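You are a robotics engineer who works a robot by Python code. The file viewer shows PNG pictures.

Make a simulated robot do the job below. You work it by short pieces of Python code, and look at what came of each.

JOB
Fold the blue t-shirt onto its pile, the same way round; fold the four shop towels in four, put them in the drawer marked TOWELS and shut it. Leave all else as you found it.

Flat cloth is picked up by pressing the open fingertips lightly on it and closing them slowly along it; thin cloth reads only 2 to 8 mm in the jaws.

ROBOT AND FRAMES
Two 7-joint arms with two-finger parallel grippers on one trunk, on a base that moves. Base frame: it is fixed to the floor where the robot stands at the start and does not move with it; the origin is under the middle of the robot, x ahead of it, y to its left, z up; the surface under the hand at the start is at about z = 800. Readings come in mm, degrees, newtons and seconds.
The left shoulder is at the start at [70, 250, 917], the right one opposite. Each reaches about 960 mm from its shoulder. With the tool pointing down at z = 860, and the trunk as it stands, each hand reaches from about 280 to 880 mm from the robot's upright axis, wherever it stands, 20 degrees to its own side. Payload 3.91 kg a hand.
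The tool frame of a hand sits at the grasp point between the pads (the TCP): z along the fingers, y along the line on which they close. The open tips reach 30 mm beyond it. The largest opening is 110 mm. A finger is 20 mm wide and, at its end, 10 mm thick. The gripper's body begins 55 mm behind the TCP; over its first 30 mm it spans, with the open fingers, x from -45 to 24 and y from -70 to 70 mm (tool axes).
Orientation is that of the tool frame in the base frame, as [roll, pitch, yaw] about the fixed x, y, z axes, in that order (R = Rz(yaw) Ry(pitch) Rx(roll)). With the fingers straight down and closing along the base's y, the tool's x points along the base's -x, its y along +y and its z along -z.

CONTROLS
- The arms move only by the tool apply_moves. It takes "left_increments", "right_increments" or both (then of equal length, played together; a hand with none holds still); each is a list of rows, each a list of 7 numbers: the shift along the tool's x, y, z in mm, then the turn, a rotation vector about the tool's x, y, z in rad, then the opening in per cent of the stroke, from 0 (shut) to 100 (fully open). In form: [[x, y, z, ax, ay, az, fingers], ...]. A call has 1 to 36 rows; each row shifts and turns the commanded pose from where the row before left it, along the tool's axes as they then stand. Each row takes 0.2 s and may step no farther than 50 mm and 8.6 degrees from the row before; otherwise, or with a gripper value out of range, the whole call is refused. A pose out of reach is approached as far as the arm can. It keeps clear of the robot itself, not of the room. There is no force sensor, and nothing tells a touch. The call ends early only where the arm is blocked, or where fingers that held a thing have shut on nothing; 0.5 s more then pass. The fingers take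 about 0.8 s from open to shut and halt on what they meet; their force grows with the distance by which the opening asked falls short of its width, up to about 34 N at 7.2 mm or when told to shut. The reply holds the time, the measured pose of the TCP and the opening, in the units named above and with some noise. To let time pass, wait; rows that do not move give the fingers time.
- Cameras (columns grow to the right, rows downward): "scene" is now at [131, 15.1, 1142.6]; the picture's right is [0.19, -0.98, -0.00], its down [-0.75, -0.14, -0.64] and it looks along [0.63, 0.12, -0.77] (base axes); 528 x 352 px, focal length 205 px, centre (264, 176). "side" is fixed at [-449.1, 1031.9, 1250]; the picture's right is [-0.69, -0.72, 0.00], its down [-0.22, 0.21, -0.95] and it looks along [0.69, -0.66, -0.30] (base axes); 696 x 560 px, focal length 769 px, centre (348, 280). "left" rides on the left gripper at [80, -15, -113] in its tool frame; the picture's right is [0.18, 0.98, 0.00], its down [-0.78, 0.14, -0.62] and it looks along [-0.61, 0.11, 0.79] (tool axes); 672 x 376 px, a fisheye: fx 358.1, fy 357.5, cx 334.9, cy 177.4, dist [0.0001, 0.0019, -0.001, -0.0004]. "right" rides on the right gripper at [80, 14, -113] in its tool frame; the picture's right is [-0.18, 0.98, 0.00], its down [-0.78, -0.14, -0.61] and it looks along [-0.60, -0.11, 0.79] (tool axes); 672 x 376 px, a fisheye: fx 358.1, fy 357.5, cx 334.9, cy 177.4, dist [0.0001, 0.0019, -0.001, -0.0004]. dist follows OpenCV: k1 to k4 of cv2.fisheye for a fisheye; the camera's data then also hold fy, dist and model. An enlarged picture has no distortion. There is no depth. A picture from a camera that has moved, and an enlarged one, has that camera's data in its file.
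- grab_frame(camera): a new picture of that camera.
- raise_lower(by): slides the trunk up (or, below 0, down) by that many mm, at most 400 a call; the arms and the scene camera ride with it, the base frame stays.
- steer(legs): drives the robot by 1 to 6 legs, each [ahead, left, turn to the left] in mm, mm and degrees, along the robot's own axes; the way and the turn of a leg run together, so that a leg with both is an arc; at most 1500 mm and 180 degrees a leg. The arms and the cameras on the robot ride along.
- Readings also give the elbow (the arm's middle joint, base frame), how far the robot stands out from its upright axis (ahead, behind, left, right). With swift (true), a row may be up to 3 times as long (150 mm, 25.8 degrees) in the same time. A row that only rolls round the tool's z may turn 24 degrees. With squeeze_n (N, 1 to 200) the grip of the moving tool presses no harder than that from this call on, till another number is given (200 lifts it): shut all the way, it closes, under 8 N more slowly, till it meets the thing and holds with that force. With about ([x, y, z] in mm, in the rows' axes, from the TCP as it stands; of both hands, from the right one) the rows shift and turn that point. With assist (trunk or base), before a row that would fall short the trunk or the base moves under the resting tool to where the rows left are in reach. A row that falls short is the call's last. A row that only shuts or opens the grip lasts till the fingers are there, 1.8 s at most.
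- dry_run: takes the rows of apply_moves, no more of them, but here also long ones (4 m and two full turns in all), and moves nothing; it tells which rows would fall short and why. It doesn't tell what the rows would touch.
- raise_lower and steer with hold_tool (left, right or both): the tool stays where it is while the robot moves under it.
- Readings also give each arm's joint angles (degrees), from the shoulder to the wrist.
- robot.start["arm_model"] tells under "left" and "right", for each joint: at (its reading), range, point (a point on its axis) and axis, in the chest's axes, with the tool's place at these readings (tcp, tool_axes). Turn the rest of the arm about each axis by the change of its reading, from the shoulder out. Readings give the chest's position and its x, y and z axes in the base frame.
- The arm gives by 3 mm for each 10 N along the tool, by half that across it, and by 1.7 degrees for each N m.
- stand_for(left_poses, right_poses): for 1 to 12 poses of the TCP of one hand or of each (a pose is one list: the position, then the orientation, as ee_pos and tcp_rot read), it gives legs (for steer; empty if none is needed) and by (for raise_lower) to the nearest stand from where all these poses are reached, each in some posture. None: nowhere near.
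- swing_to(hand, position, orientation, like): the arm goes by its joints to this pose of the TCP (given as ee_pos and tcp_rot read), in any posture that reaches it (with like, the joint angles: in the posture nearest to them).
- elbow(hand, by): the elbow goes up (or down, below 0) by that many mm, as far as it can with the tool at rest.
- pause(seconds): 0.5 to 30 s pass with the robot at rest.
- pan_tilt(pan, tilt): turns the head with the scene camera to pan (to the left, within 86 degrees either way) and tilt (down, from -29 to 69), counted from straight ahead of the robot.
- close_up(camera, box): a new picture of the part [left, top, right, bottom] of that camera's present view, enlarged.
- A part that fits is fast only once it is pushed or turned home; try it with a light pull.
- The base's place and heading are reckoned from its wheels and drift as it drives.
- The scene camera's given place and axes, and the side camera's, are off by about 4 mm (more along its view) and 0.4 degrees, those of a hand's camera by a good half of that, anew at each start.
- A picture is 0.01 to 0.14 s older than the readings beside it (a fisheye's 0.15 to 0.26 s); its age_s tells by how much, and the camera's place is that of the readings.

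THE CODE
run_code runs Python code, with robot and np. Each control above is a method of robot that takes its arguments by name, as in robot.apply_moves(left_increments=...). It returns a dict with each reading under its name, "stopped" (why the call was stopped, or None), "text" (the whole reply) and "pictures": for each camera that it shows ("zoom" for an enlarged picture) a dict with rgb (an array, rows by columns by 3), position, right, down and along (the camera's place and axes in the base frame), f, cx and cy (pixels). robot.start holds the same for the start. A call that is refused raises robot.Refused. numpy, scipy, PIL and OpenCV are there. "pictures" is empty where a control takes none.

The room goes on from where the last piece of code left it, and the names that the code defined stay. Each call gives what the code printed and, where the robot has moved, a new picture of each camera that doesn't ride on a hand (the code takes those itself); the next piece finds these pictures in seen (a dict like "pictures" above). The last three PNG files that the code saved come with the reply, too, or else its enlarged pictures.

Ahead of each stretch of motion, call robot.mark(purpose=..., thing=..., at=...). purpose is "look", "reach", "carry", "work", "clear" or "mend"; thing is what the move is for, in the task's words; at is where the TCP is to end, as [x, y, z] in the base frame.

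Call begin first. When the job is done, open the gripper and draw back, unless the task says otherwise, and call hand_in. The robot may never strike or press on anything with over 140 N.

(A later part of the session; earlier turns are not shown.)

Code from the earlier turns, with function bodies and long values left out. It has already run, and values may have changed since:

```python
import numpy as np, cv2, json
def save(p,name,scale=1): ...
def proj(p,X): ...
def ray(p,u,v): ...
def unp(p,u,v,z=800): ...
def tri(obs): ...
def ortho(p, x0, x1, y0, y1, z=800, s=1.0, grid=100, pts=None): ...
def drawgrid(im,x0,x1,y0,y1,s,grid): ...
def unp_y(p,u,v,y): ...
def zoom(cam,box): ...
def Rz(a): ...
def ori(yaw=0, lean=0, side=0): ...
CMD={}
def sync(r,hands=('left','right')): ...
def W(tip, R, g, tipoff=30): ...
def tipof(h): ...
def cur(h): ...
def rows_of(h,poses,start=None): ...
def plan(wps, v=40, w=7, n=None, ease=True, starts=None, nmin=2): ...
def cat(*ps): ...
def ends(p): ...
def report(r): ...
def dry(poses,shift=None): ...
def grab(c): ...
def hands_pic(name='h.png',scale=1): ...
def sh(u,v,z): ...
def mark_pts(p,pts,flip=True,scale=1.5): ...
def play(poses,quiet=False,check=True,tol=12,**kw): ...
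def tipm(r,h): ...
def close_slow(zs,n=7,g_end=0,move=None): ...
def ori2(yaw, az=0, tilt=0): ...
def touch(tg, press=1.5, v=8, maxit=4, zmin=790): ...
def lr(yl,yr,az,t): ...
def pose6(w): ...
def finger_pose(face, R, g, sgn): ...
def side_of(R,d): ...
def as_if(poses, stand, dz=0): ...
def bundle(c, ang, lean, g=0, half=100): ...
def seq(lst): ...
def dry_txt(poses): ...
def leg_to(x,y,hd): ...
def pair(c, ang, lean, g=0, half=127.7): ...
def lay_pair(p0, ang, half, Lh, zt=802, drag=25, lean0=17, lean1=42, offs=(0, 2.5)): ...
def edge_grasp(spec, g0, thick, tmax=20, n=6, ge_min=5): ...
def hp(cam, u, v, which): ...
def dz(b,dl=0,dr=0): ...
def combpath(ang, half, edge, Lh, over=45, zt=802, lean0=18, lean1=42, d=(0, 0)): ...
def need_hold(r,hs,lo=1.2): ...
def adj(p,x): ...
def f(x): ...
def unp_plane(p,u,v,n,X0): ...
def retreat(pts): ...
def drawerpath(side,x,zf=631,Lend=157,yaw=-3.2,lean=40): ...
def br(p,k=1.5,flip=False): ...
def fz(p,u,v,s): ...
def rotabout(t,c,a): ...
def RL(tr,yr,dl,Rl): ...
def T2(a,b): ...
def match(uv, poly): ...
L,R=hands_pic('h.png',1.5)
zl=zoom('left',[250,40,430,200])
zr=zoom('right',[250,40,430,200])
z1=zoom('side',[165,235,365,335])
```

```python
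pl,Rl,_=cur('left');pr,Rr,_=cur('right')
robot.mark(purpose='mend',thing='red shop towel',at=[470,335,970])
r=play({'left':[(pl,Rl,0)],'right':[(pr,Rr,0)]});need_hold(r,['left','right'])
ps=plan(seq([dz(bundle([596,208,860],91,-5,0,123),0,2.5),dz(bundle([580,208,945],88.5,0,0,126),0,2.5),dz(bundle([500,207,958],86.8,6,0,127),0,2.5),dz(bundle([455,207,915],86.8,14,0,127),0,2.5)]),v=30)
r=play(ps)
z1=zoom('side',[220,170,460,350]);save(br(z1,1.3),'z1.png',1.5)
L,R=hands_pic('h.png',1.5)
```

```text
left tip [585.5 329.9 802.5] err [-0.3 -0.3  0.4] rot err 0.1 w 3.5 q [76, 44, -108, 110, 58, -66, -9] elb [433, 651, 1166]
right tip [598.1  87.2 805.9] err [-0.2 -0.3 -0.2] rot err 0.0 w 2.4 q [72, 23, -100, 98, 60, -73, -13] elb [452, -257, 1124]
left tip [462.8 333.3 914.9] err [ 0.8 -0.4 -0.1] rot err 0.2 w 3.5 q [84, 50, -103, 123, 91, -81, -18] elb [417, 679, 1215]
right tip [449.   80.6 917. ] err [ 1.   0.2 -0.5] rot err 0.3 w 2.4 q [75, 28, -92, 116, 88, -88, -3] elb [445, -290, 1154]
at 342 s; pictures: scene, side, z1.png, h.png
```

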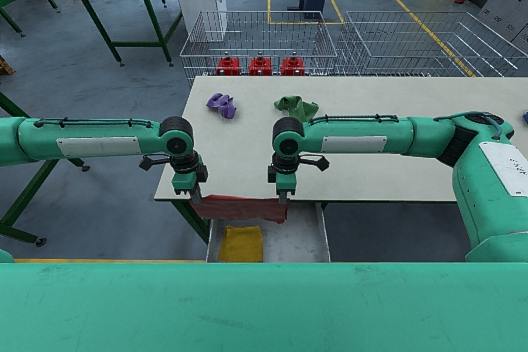

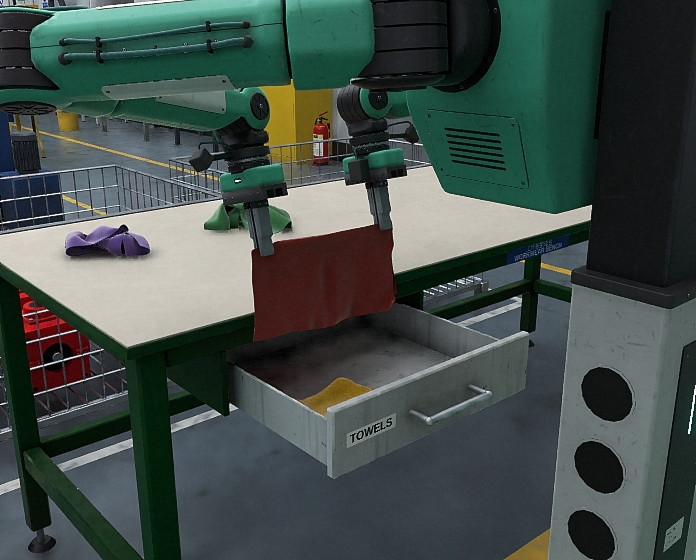

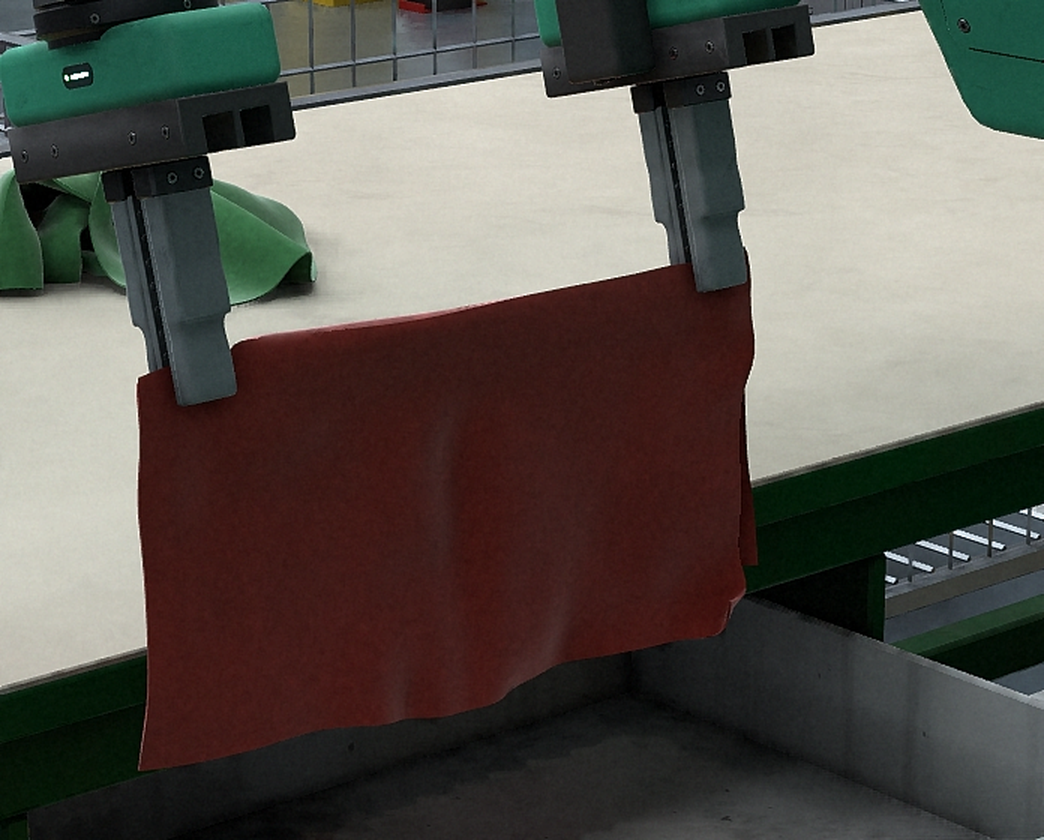

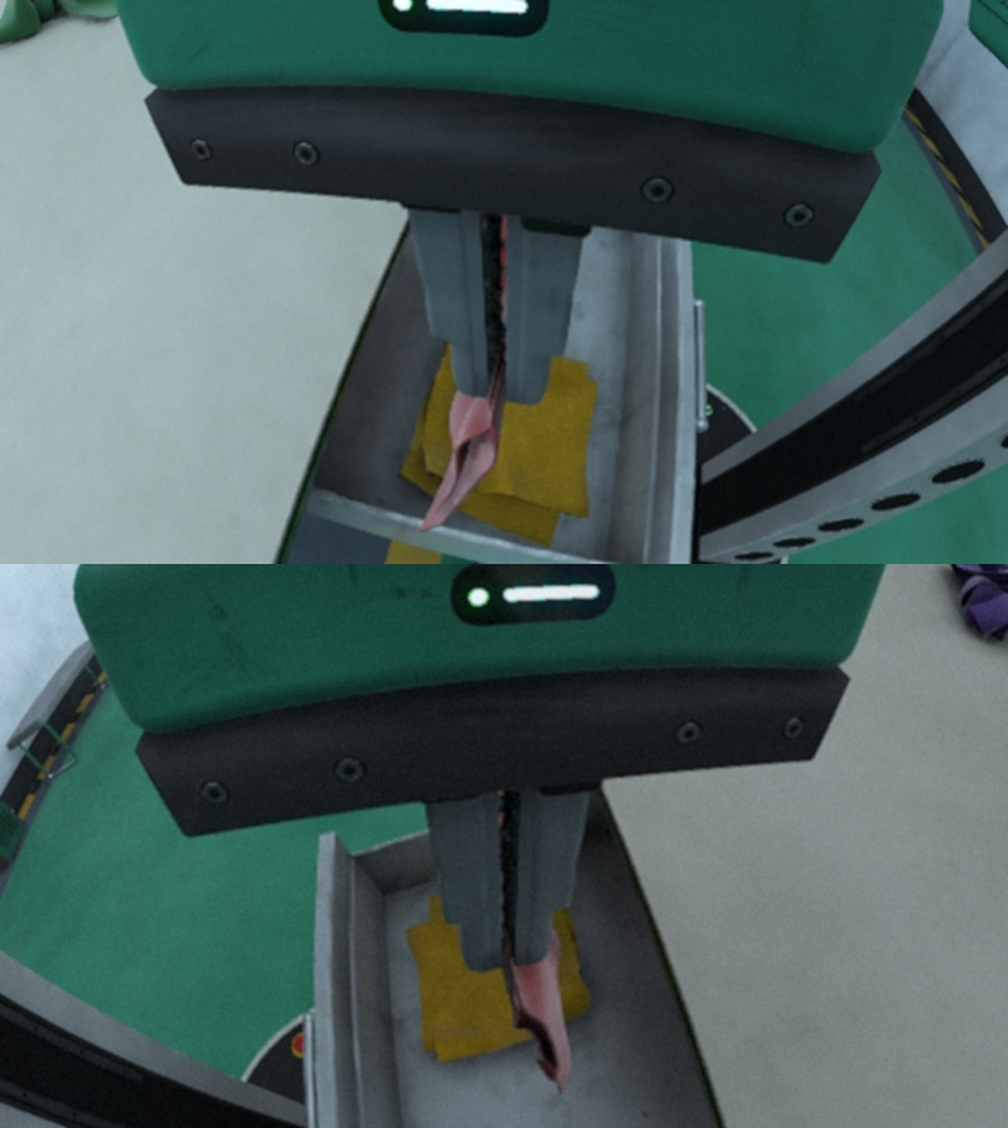

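```python
z1=zoom('side',[360,270,420,330]);save(br(z1,1.8),'z1.png',1)
z2=zoom('scene',[180,180,310,235]);save(br(z2,1.6),'z2.png',2)
lay,op,out=combpath(86.8,128,(518,203),140,over=45)
pp=plan(seq(lay+op+out),v=24)
for st in [(47,154,-3),(90,152,-3),(117,150,-3)]:
    print(st,dry(as_if(pp,st))['text'][:0])
```

```text
left hand would fall short: row 14, 15 (row 14: the arm is stretched; short by 8.0 mm and 0.0 degrees; another posture of the arm reaches the last pose; with assist the robot looks for a place from which the rows are in reach)
right hand would fall short: row 13, 14, 15 (row 13: joint 4 at its end (1 is at the shoulder); short by 17.0 mm and 1.0 degrees; another posture of the arm reaches the last pose; with assist the robot looks for a place from which the rows are in reach)
(47, 154, -3) 
every row is in reach
(90, 152, -3) 
every row is in reach
(117, 150, -3)
at 343 s; pictures: scene, side, z1.png, z2.png
```

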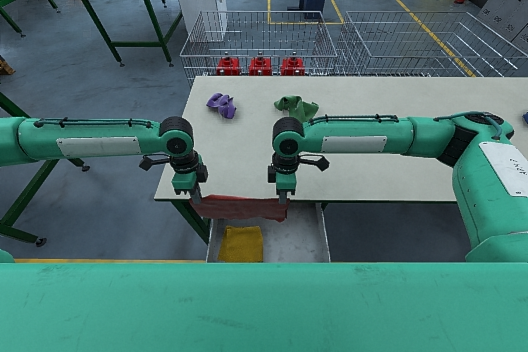

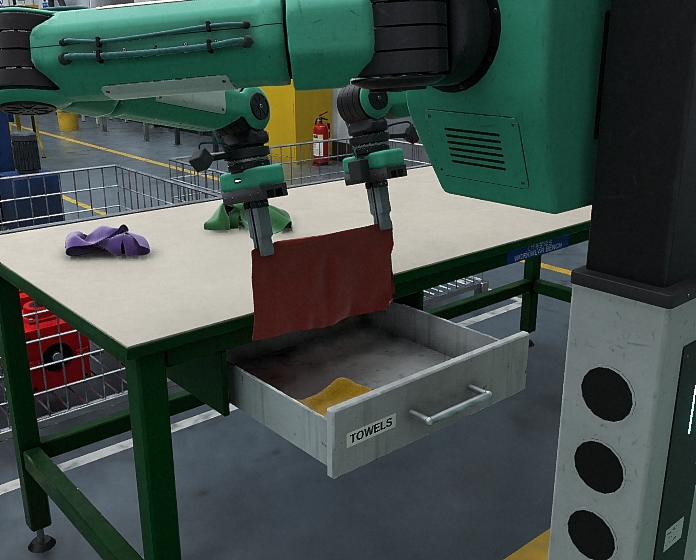

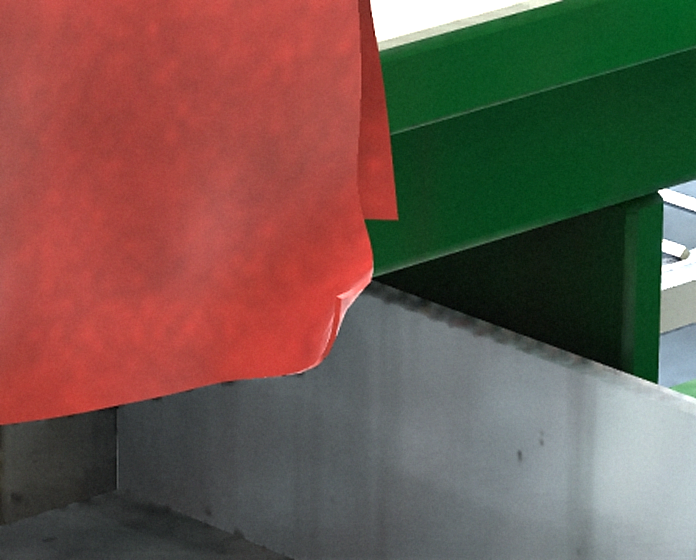

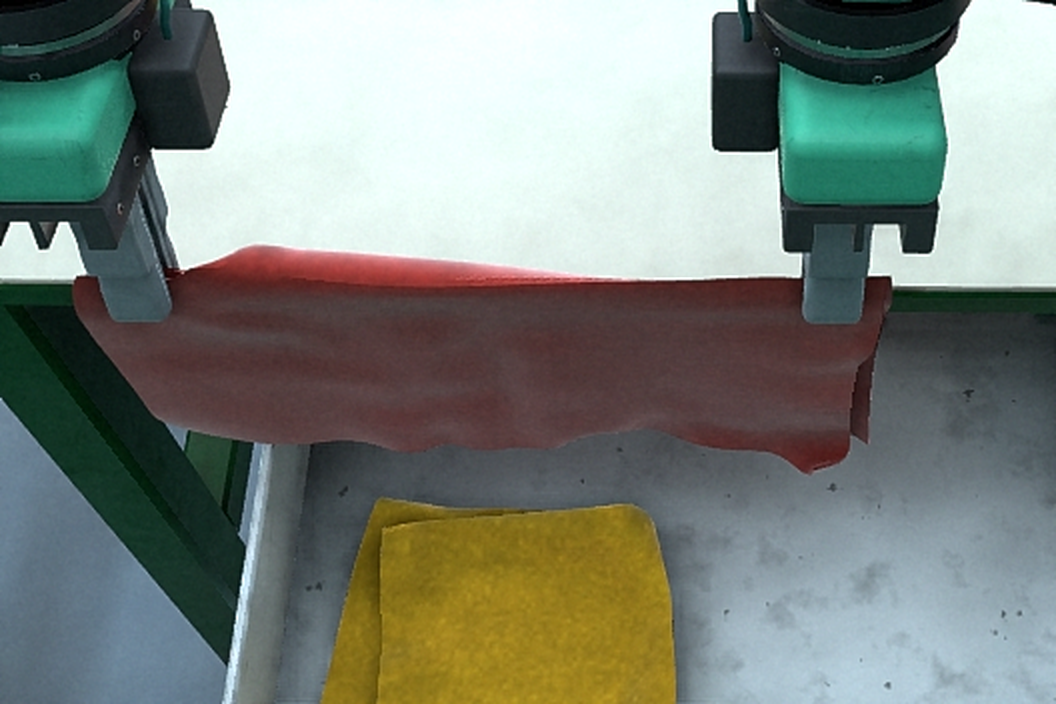

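```python
lay,op,out=combpath(86.8,128,(516,165),140,over=36,lean1=38)
out=[out[0],dz(bundle([722,152,878],86.8,18,34,128),0,2.5)]
p1=plan(seq(lay),v=24);p2=plan(seq(op),n=3,starts=ends(p1));p3=plan(seq(out),v=22,starts=ends(p2))
pp=cat(p1,p2,p3);print(dry_txt(pp))
robot.mark(purpose='mend',thing='red shop towel',at=[float(v) for v in lay[-1][1][0]])
r=play(pp)
z1=zoom('side',[160,190,400,330]);save(br(z1,1.2),'z1.png',1.5)
z2=zoom('scene',[190,125,330,215]);save(br(z2,1.2),'z2.png',1.8)
save(ortho(z2,500,780,-30,370,804,2,50),'o.png',1)
```

```text
right hand would fall short: row 19, 20 (row 19: joint 4 at its end (1 is at the shoulder); short by 5.0 mm and 0.0 degrees; another posture of the arm reaches the last pose; with assist the robot looks for a place from which the rows are in reach)
right hand would fall short: row 19, 20 (row 19: joint 4 at its end (1 is at the shoulder); short by 5.0 mm and 0.0 degrees; another posture of the arm reaches the last pose; with assist the robot looks for a place from which the rows are in reach)
Traceback (most recent call last):
  File "code118", line 6, in <module>
    r=play(pp)
  File "code10", line 10, in play
    if 'every row is in reach' not in d['text']: print(d['text']);raise RuntimeError('dry run failed')
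                                                                  ^^^^^^^^^^^^^^^^^^^^^^^^^^^^^^^^^^^^
RuntimeError: dry run failed
at 343 s; pictures: scene, side
```

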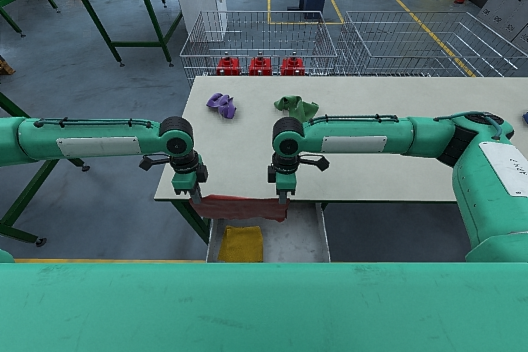

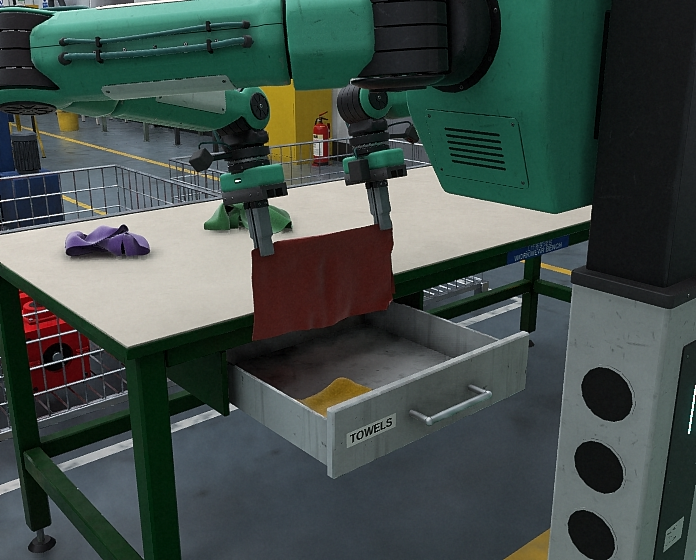

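```python
out=[dz(bundle([711,154,834],86.8,29,24,128),0,2.5),dz(bundle([716,154,878],86.8,14,34,128),0,2.5)]
p3=plan(seq(out),v=22,starts=ends(p2));pp=cat(p1,p2,p3)
r=play(pp)
z1=zoom('side',[160,190,400,330]);save(br(z1,1.2),'z1.png',1.5)
z2=zoom('scene',[190,125,330,215]);save(br(z2,1.2),'z2.png',1.8)
save(ortho(z2,500,780,-30,370,804,2,50),'o.png',1)
```

```text
left tip [723.9 281.5 877.2] err [ 0.8 -0.4 -0.8] rot err 0.1 w 32.7 q [83, 23, -102, 65, 99, -84, -49] elb [510, 520, 1196]
right tip [710.2  25.3 879.8] err [ 1.3 -0.9 -0.7] rot err 0.2 w 35.1 q [79, 16, -94, 62, 94, -88, -45] elb [481, -213, 1172]
at 348 s; pictures: scene, side, z1.png, z2.png, o.png
```

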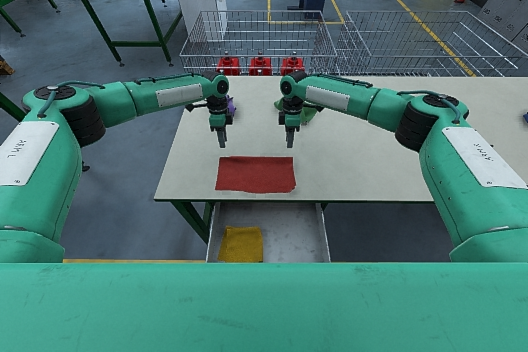

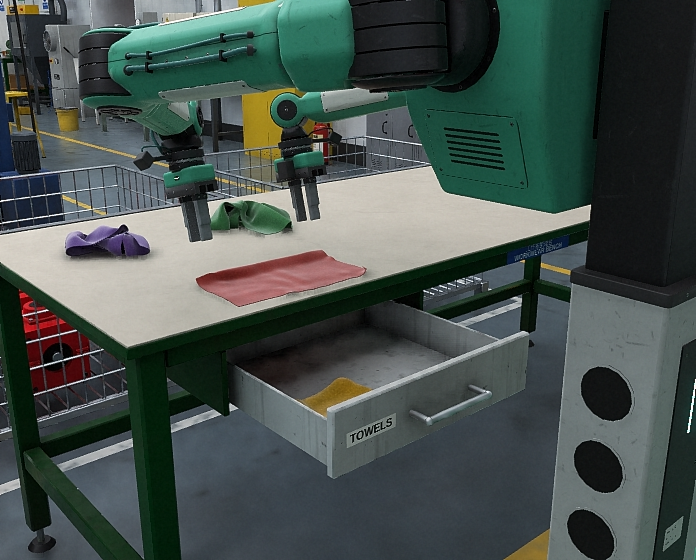

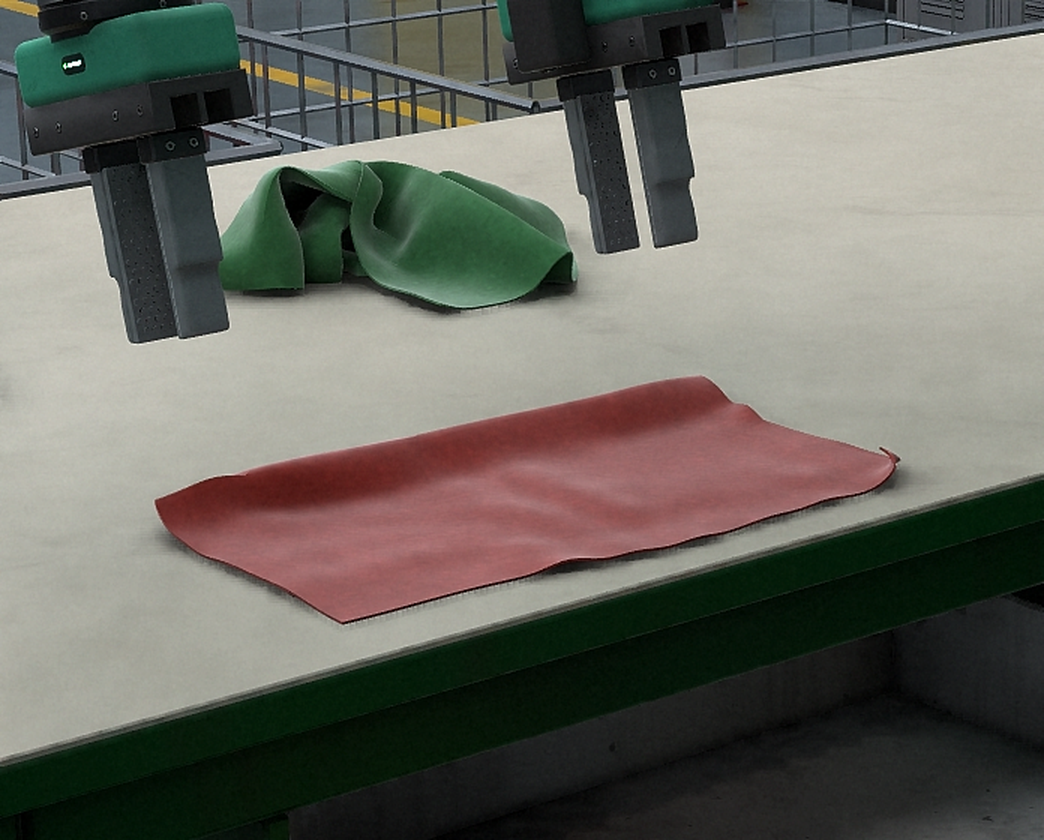

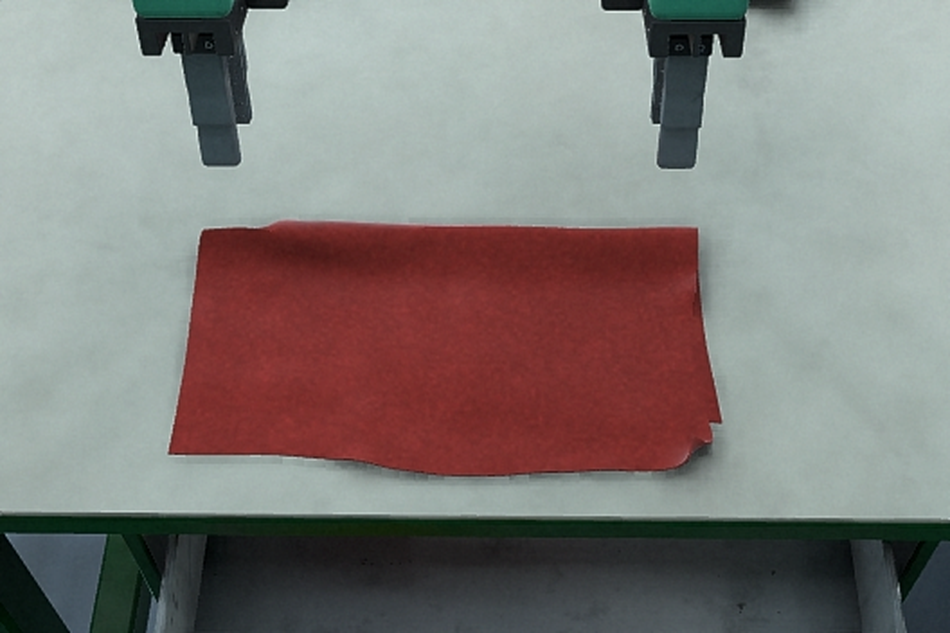

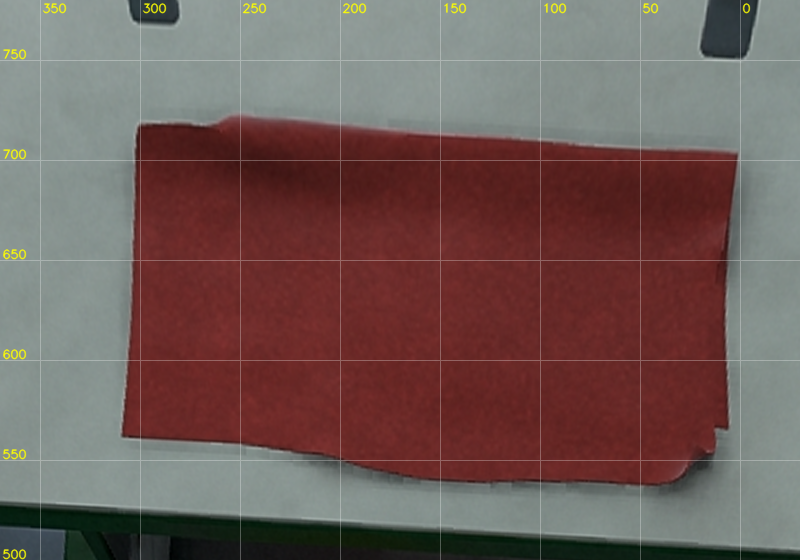

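```python
RR=ori2(-2.5)
robot.mark(purpose='reach',thing='red shop towel',at=[622,157,835])
ps=plan({'right':[W([660,100,875],ori2(40),48),W([624,155,840],RR,60),W([622,157,813],RR,60)],'left':[W([730,330,900],ori2(-70,0,6),38),W([735,360,915],ori2(-45),42),W([738,365,918],ori2(-40),42)]},v=30,w=8)
r=play(ps,quiet=True)
zc=touch({'right':(622,157,805.5,RR,60)},press=2.2);print(zc)
robot.mark(purpose='work',thing='red shop towel',at=[622,157,835])
cl=close_slow({'right':zc['right']-2.3},n=10)
r=play({'right':cl['right'][:5]})
z1=zoom('side',[190,220,380,330]);save(br(z1,1.2),'z1.png',1.5)
R=grab('right');save(br(R,1.3,True),'h.png',1.5)
```

```text
left tip [737.6 365.  917.8] err [-0.3  0.  -0.2] rot err 0.2 w 41.6 q [89, 37, -104, 81, 92, -75, 6] elb [472, 610, 1235]
right tip [622.9 157.5 805.9] err [1.  0.5 2.6] rot err 0.1 w 59.1 q [73, 11, -99, 80, 74, -76, 73] elb [479, -173, 1124]
{'right': np.float64(805.9000456926013)}
left tip [737.6 365.  917.6] err [-0.3  0.  -0.4] rot err 0.2 w 41.6 q [89, 37, -104, 81, 92, -75, 6] elb [472, 610, 1235]
right tip [623.1 157.6 805.8] err [1.2 0.5 2.2] rot err 0.3 w 28.6 q [72, 11, -99, 80, 75, -76, 72] elb [479, -173, 1124]
at 354 s; pictures: scene, side, z1.png, h.png
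```

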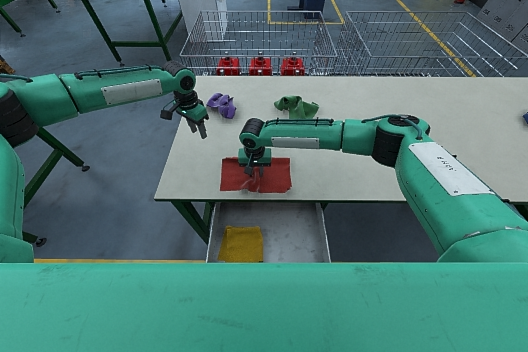

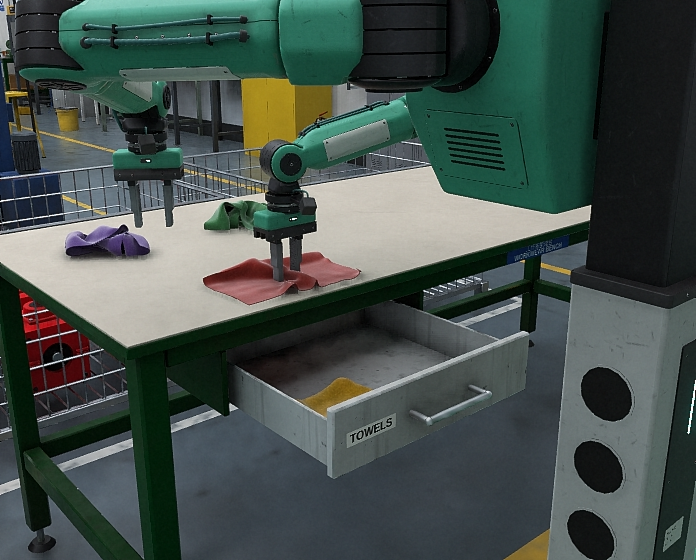

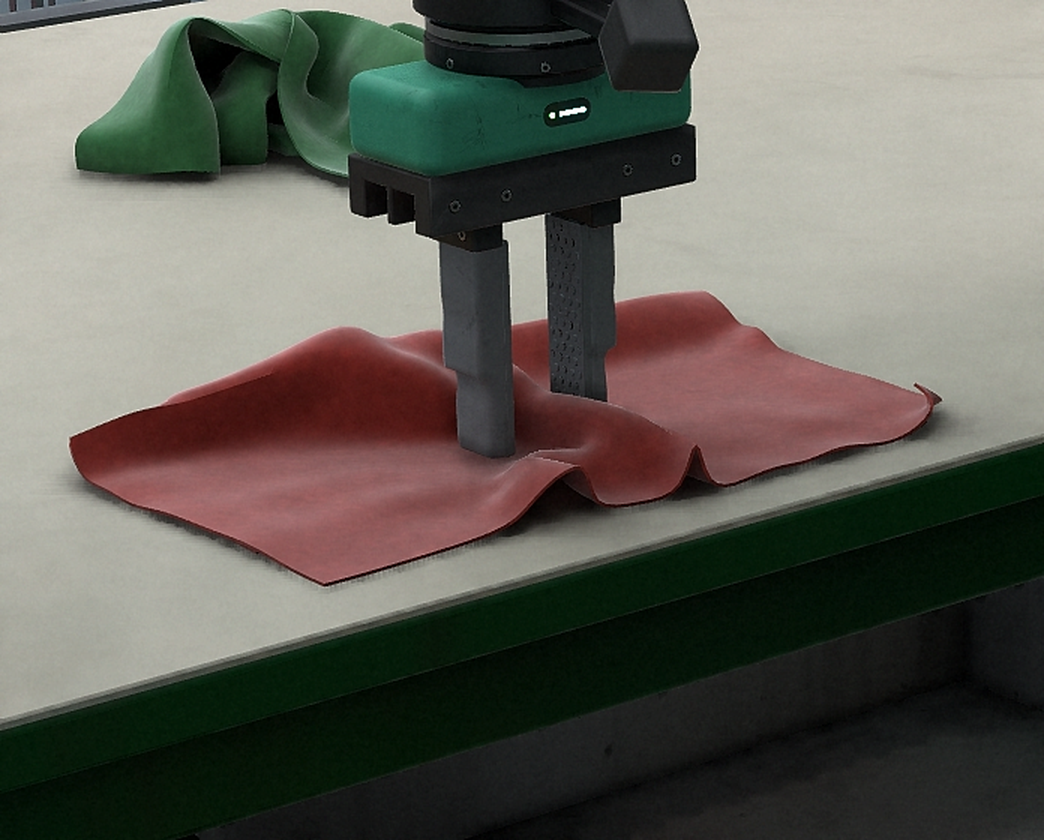

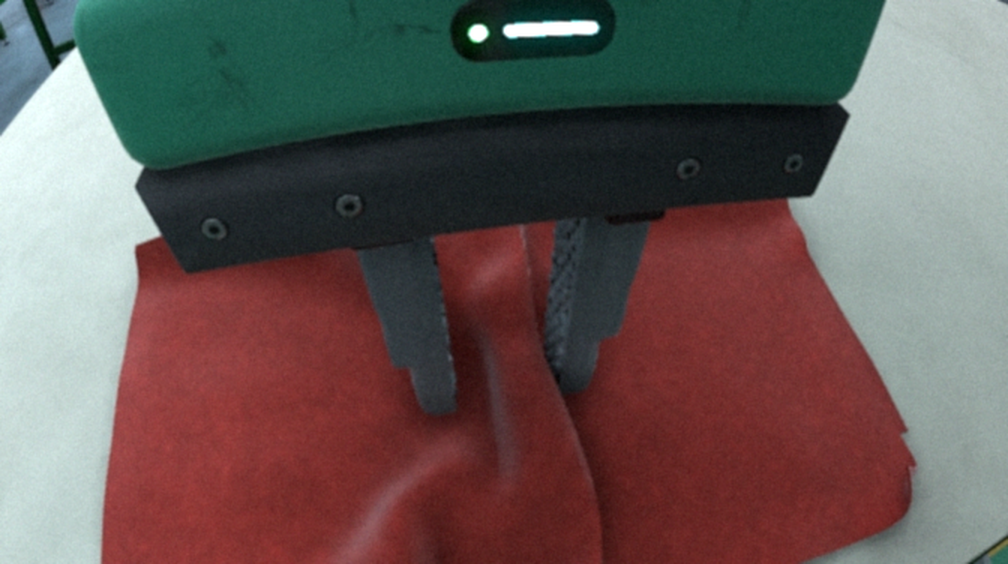

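```python
r=play({'right':cl['right'][5:]})
z1=zoom('side',[190,220,380,330]);save(br(z1,1.2),'z1.png',1.5)
z3=zoom('right',[220,0,460,200]);save(br(z3,1.3,True),'z3.png',1.3)
z2=zoom('scene',[205,140,305,205]);save(br(z2,1.2),'z2.png',1.8)
```

```text
left tip [737.8 365.2 917.3] err [-0.1  0.2 -0.7] rot err 0.2 w 41.6 q [89, 37, -104, 81, 92, -75, 6] elb [472, 610, 1235]
right tip [623.4 157.3 806. ] err [1.6 0.3 2.4] rot err 0.3 w 8.4 q [72, 10, -98, 80, 75, -76, 72] elb [479, -172, 1124]
at 356 s; pictures: scene, side, z1.png, z3.png, z2.png
```

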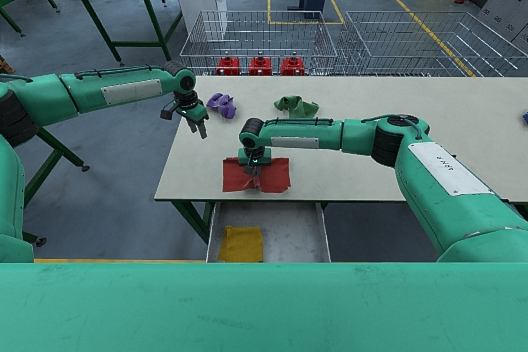

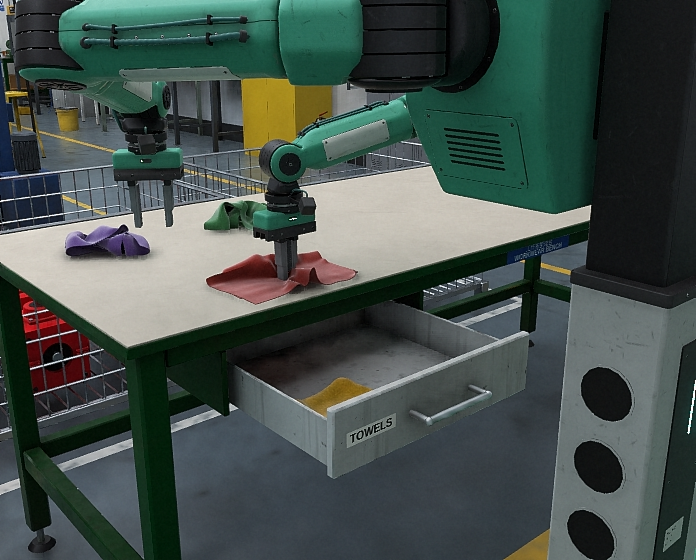

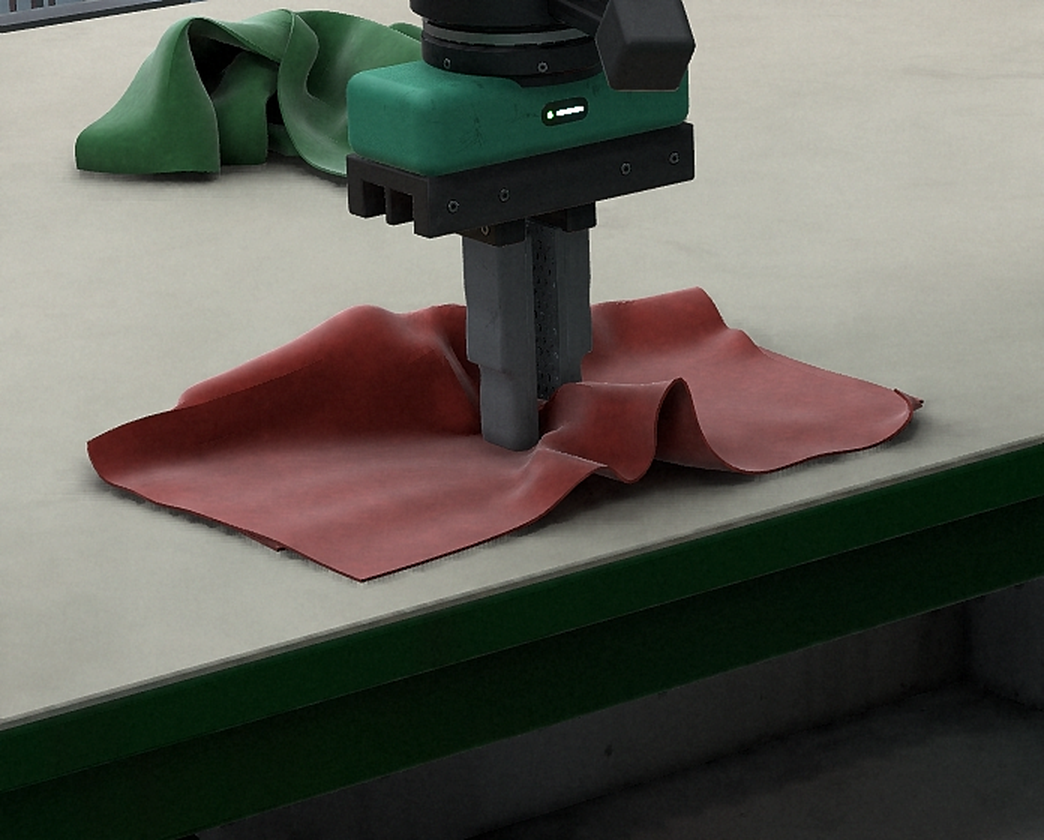

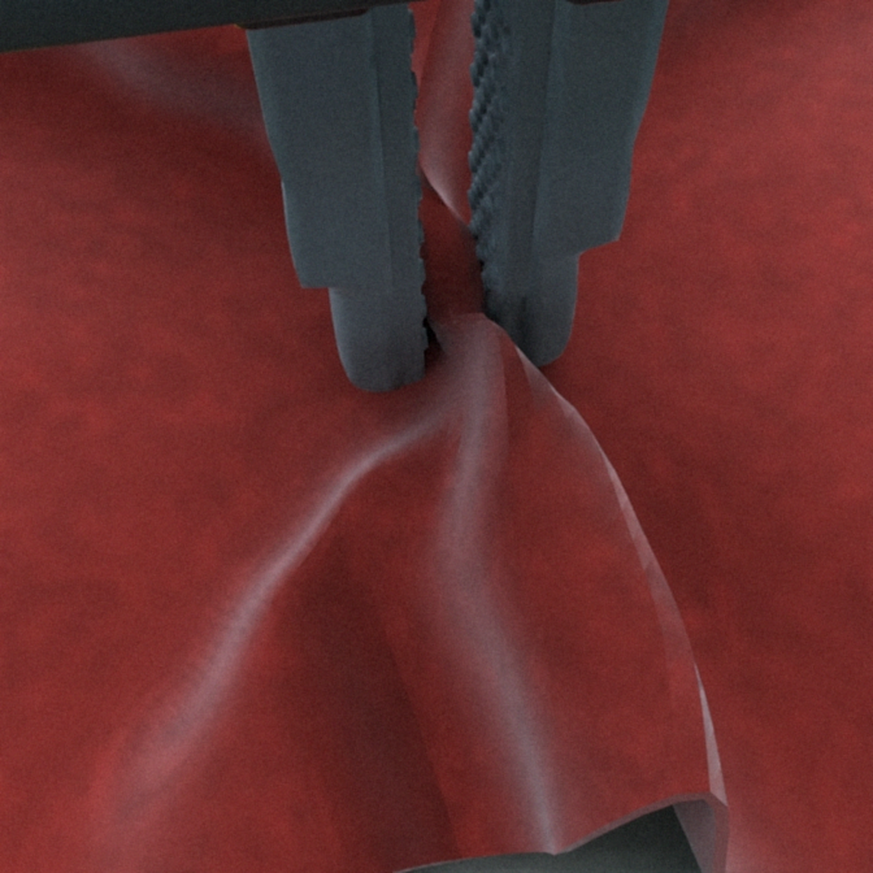

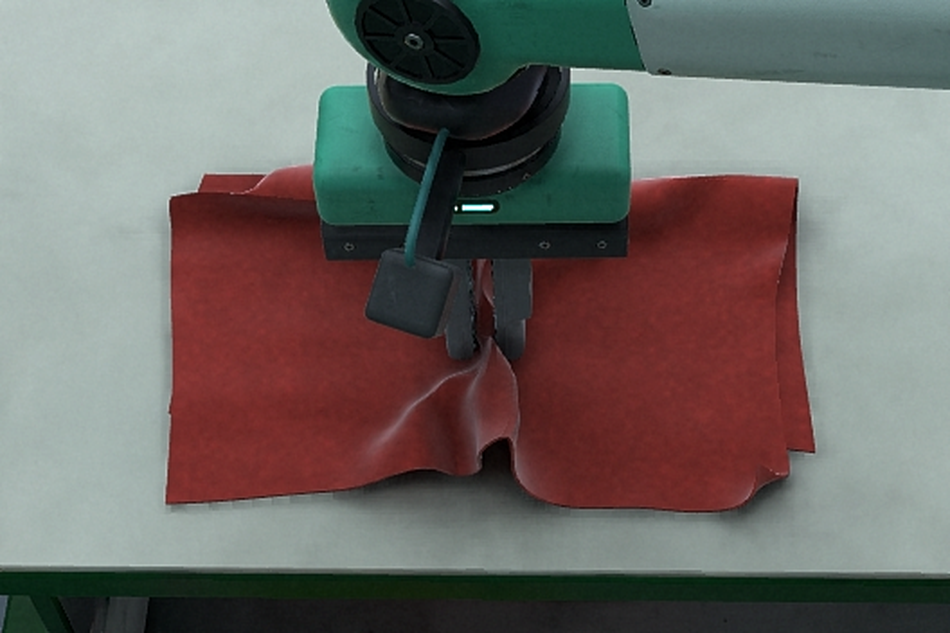

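```python
robot.mark(purpose='mend',thing='red shop towel',at=[624,157,835])
p1=plan({'right':[W([622,157,832],RR,0)]},v=14)
p2={'right':[W([622,157,832],RR,22),W([623,157,828],RR,42),W([624,157,818],RR,46),W([624,157,808],RR,46),W([624,157,803.8],RR,46)]}
r=play(cat(p1,p2))
z1=zoom('side',[190,220,380,330]);save(br(z1,1.2),'z1.png',1.5)
z3=zoom('right',[220,0,460,200]);save(br(z3,1.3,True),'z3.png',1.3)
```

```text
left tip [737.6 365.1 917.8] err [-0.3  0.1 -0.2] rot err 0.2 w 41.6 q [89, 37, -104, 81, 92, -75, 6] elb [472, 610, 1235]
right tip [624.9 157.3 806. ] err [0.9 0.2 2.2] rot err 0.2 w 45.9 q [73, 11, -99, 80, 75, -75, 72] elb [479, -173, 1125]
at 358 s; pictures: scene, side, z1.png, z3.png
```

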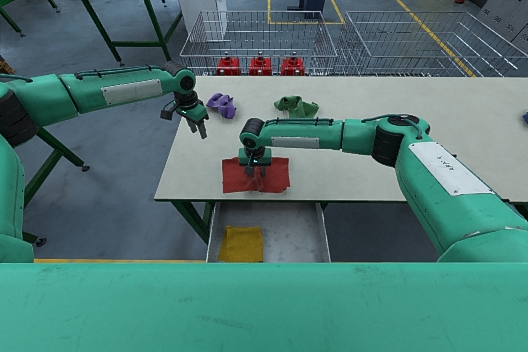

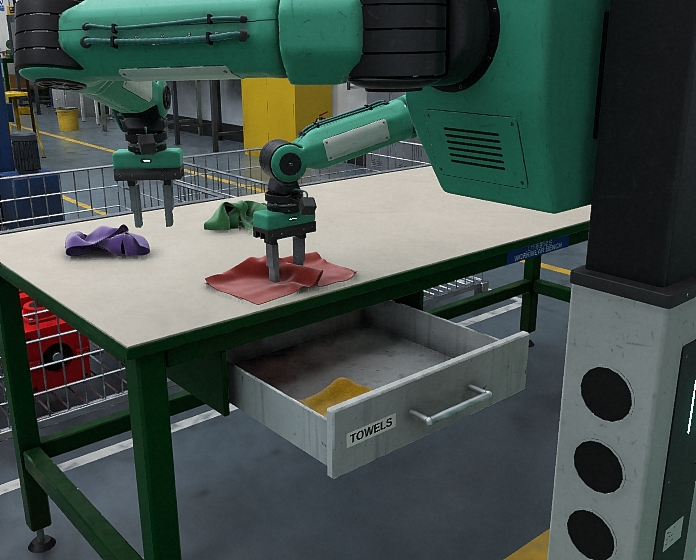

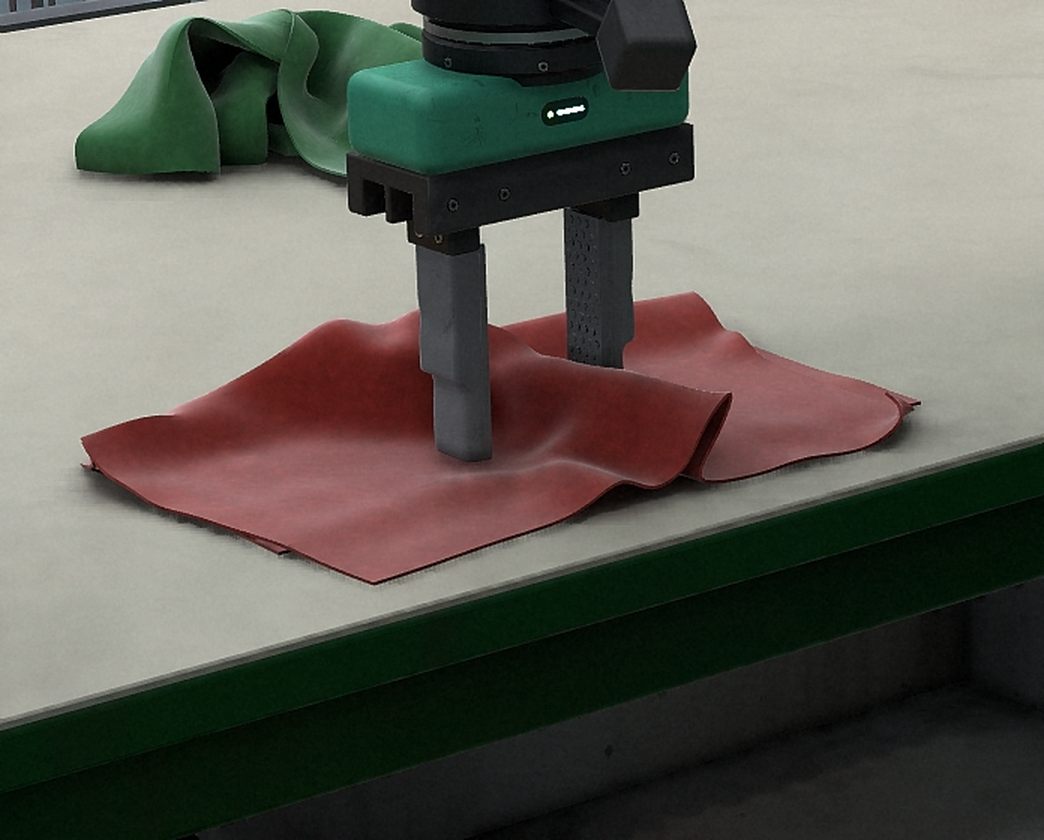

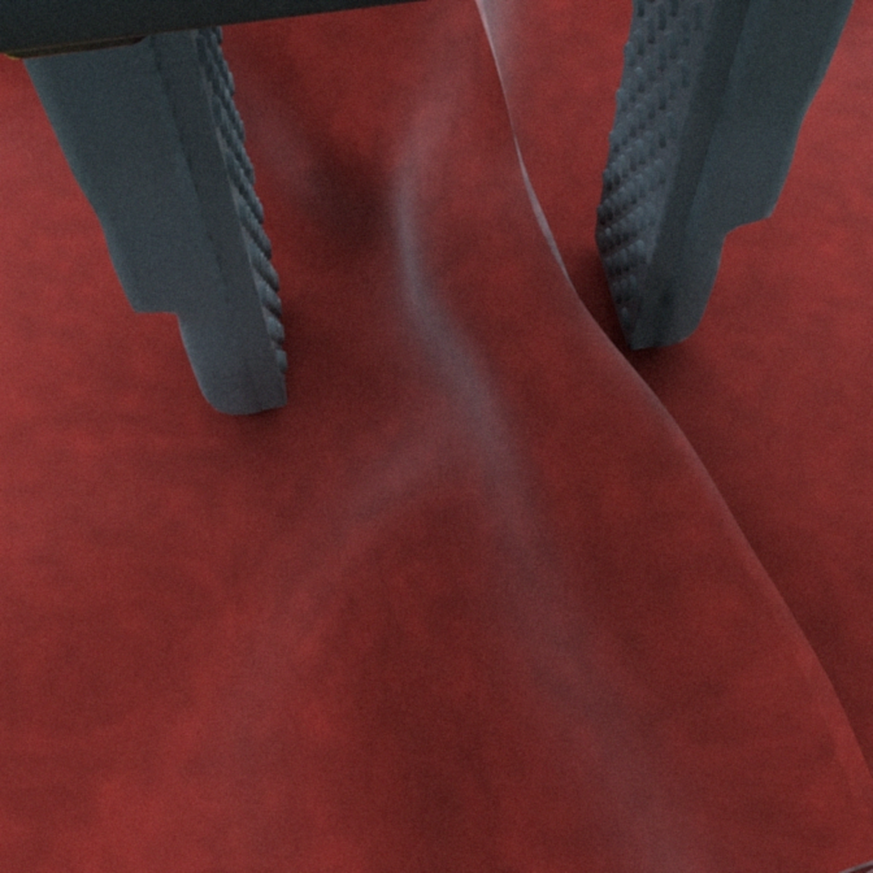

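```python
robot.mark(purpose='work',thing='red shop towel',at=[624,157,835])
cl=close_slow({'right':804.3},n=10,move={'right':[0,3,0]})
r=play({'right':cl['right'][:5]})
z3=zoom('right',[220,0,460,200]);save(br(z3,1.3,True),'z3.png',1.3)
z1=zoom('side',[190,220,380,330]);save(br(z1,1.2),'z1.png',1.5)
```

```text
left tip [738.  365.1 917.4] err [ 0.1  0.1 -0.6] rot err 0.2 w 41.6 q [89, 37, -104, 81, 92, -75, 6] elb [472, 609, 1235]
right tip [625.3 158.3 805.9] err [ 1.4 -0.2  1.6] rot err 0.1 w 22.4 q [73, 10, -99, 80, 75, -76, 72] elb [480, -171, 1125]
at 360 s; pictures: scene, side, z3.png, z1.png
```

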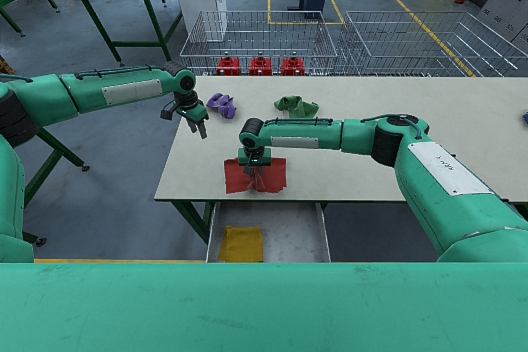

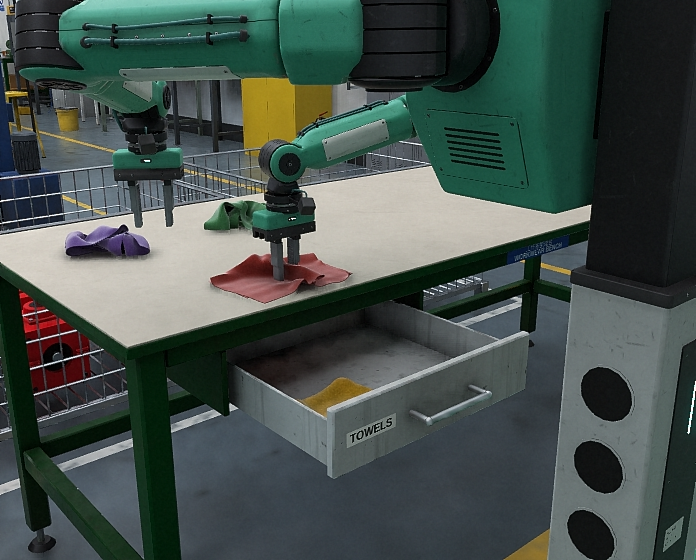

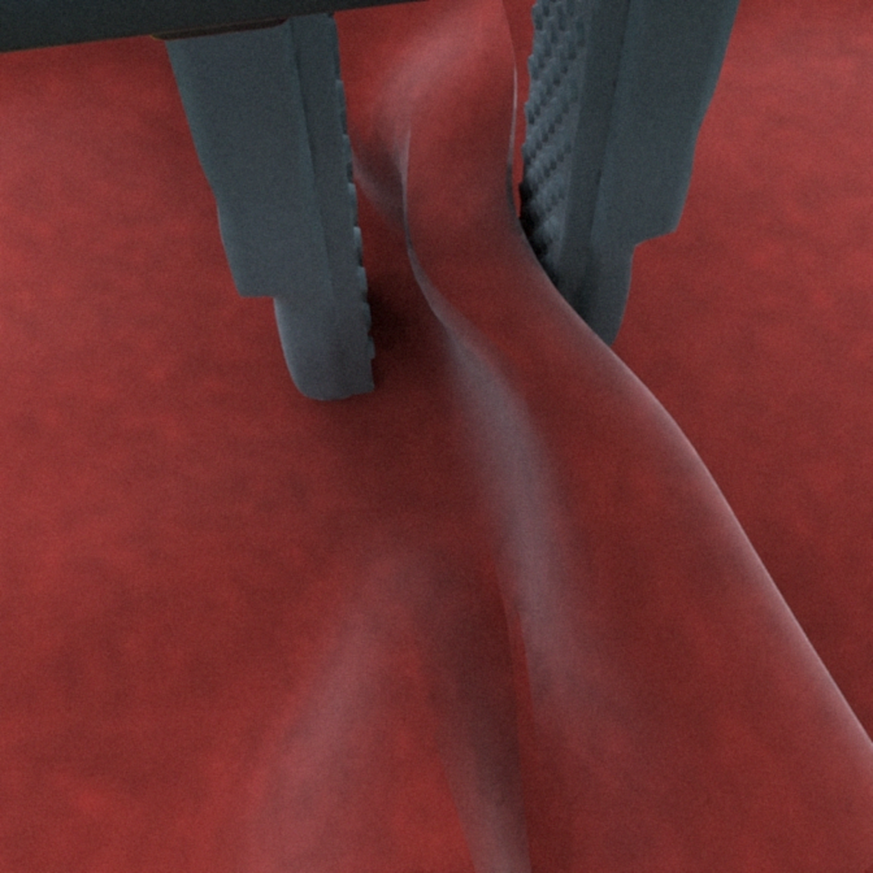

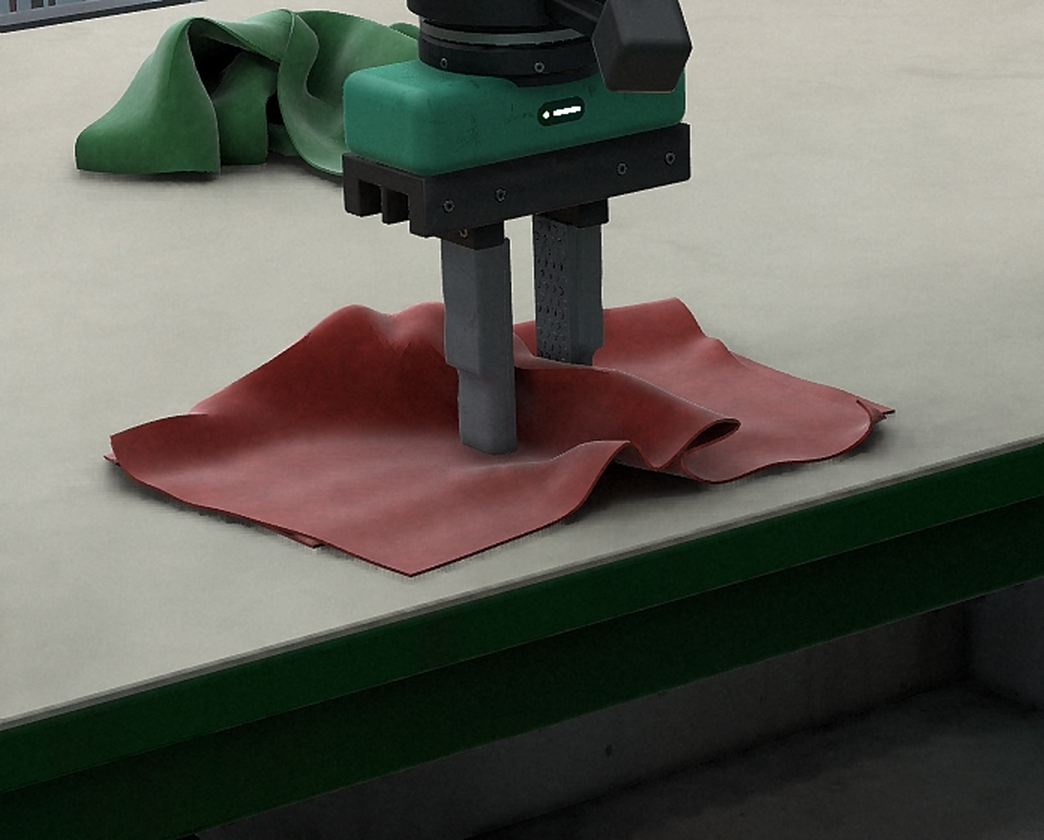

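```python
ps={'right':[W([624,159.5,z],RR,g) for z,g in [(807,19),(811,16),(815,13),(818,10),(819.5,6),(820,0),(820,0)]]}
r=play(ps)
z3=zoom('right',[220,0,460,200]);save(br(z3,1.3,True),'z3.png',1.3)
z1=zoom('side',[190,220,380,330]);save(br(z1,1.2),'z1.png',1.5)
```

```text
left tip [738.1 365.1 917.3] err [ 0.2  0.1 -0.7] rot err 0.2 w 41.6 q [89, 37, -104, 81, 92, -75, 6] elb [472, 610, 1235]
right tip [625.  159.1 820.2] err [ 1.1 -0.4  0.2] rot err 0.2 w 9.2 q [74, 11, -98, 81, 75, -77, 73] elb [481, -173, 1132]
at 362 s; pictures: scene, side, z3.png, z1.png
```

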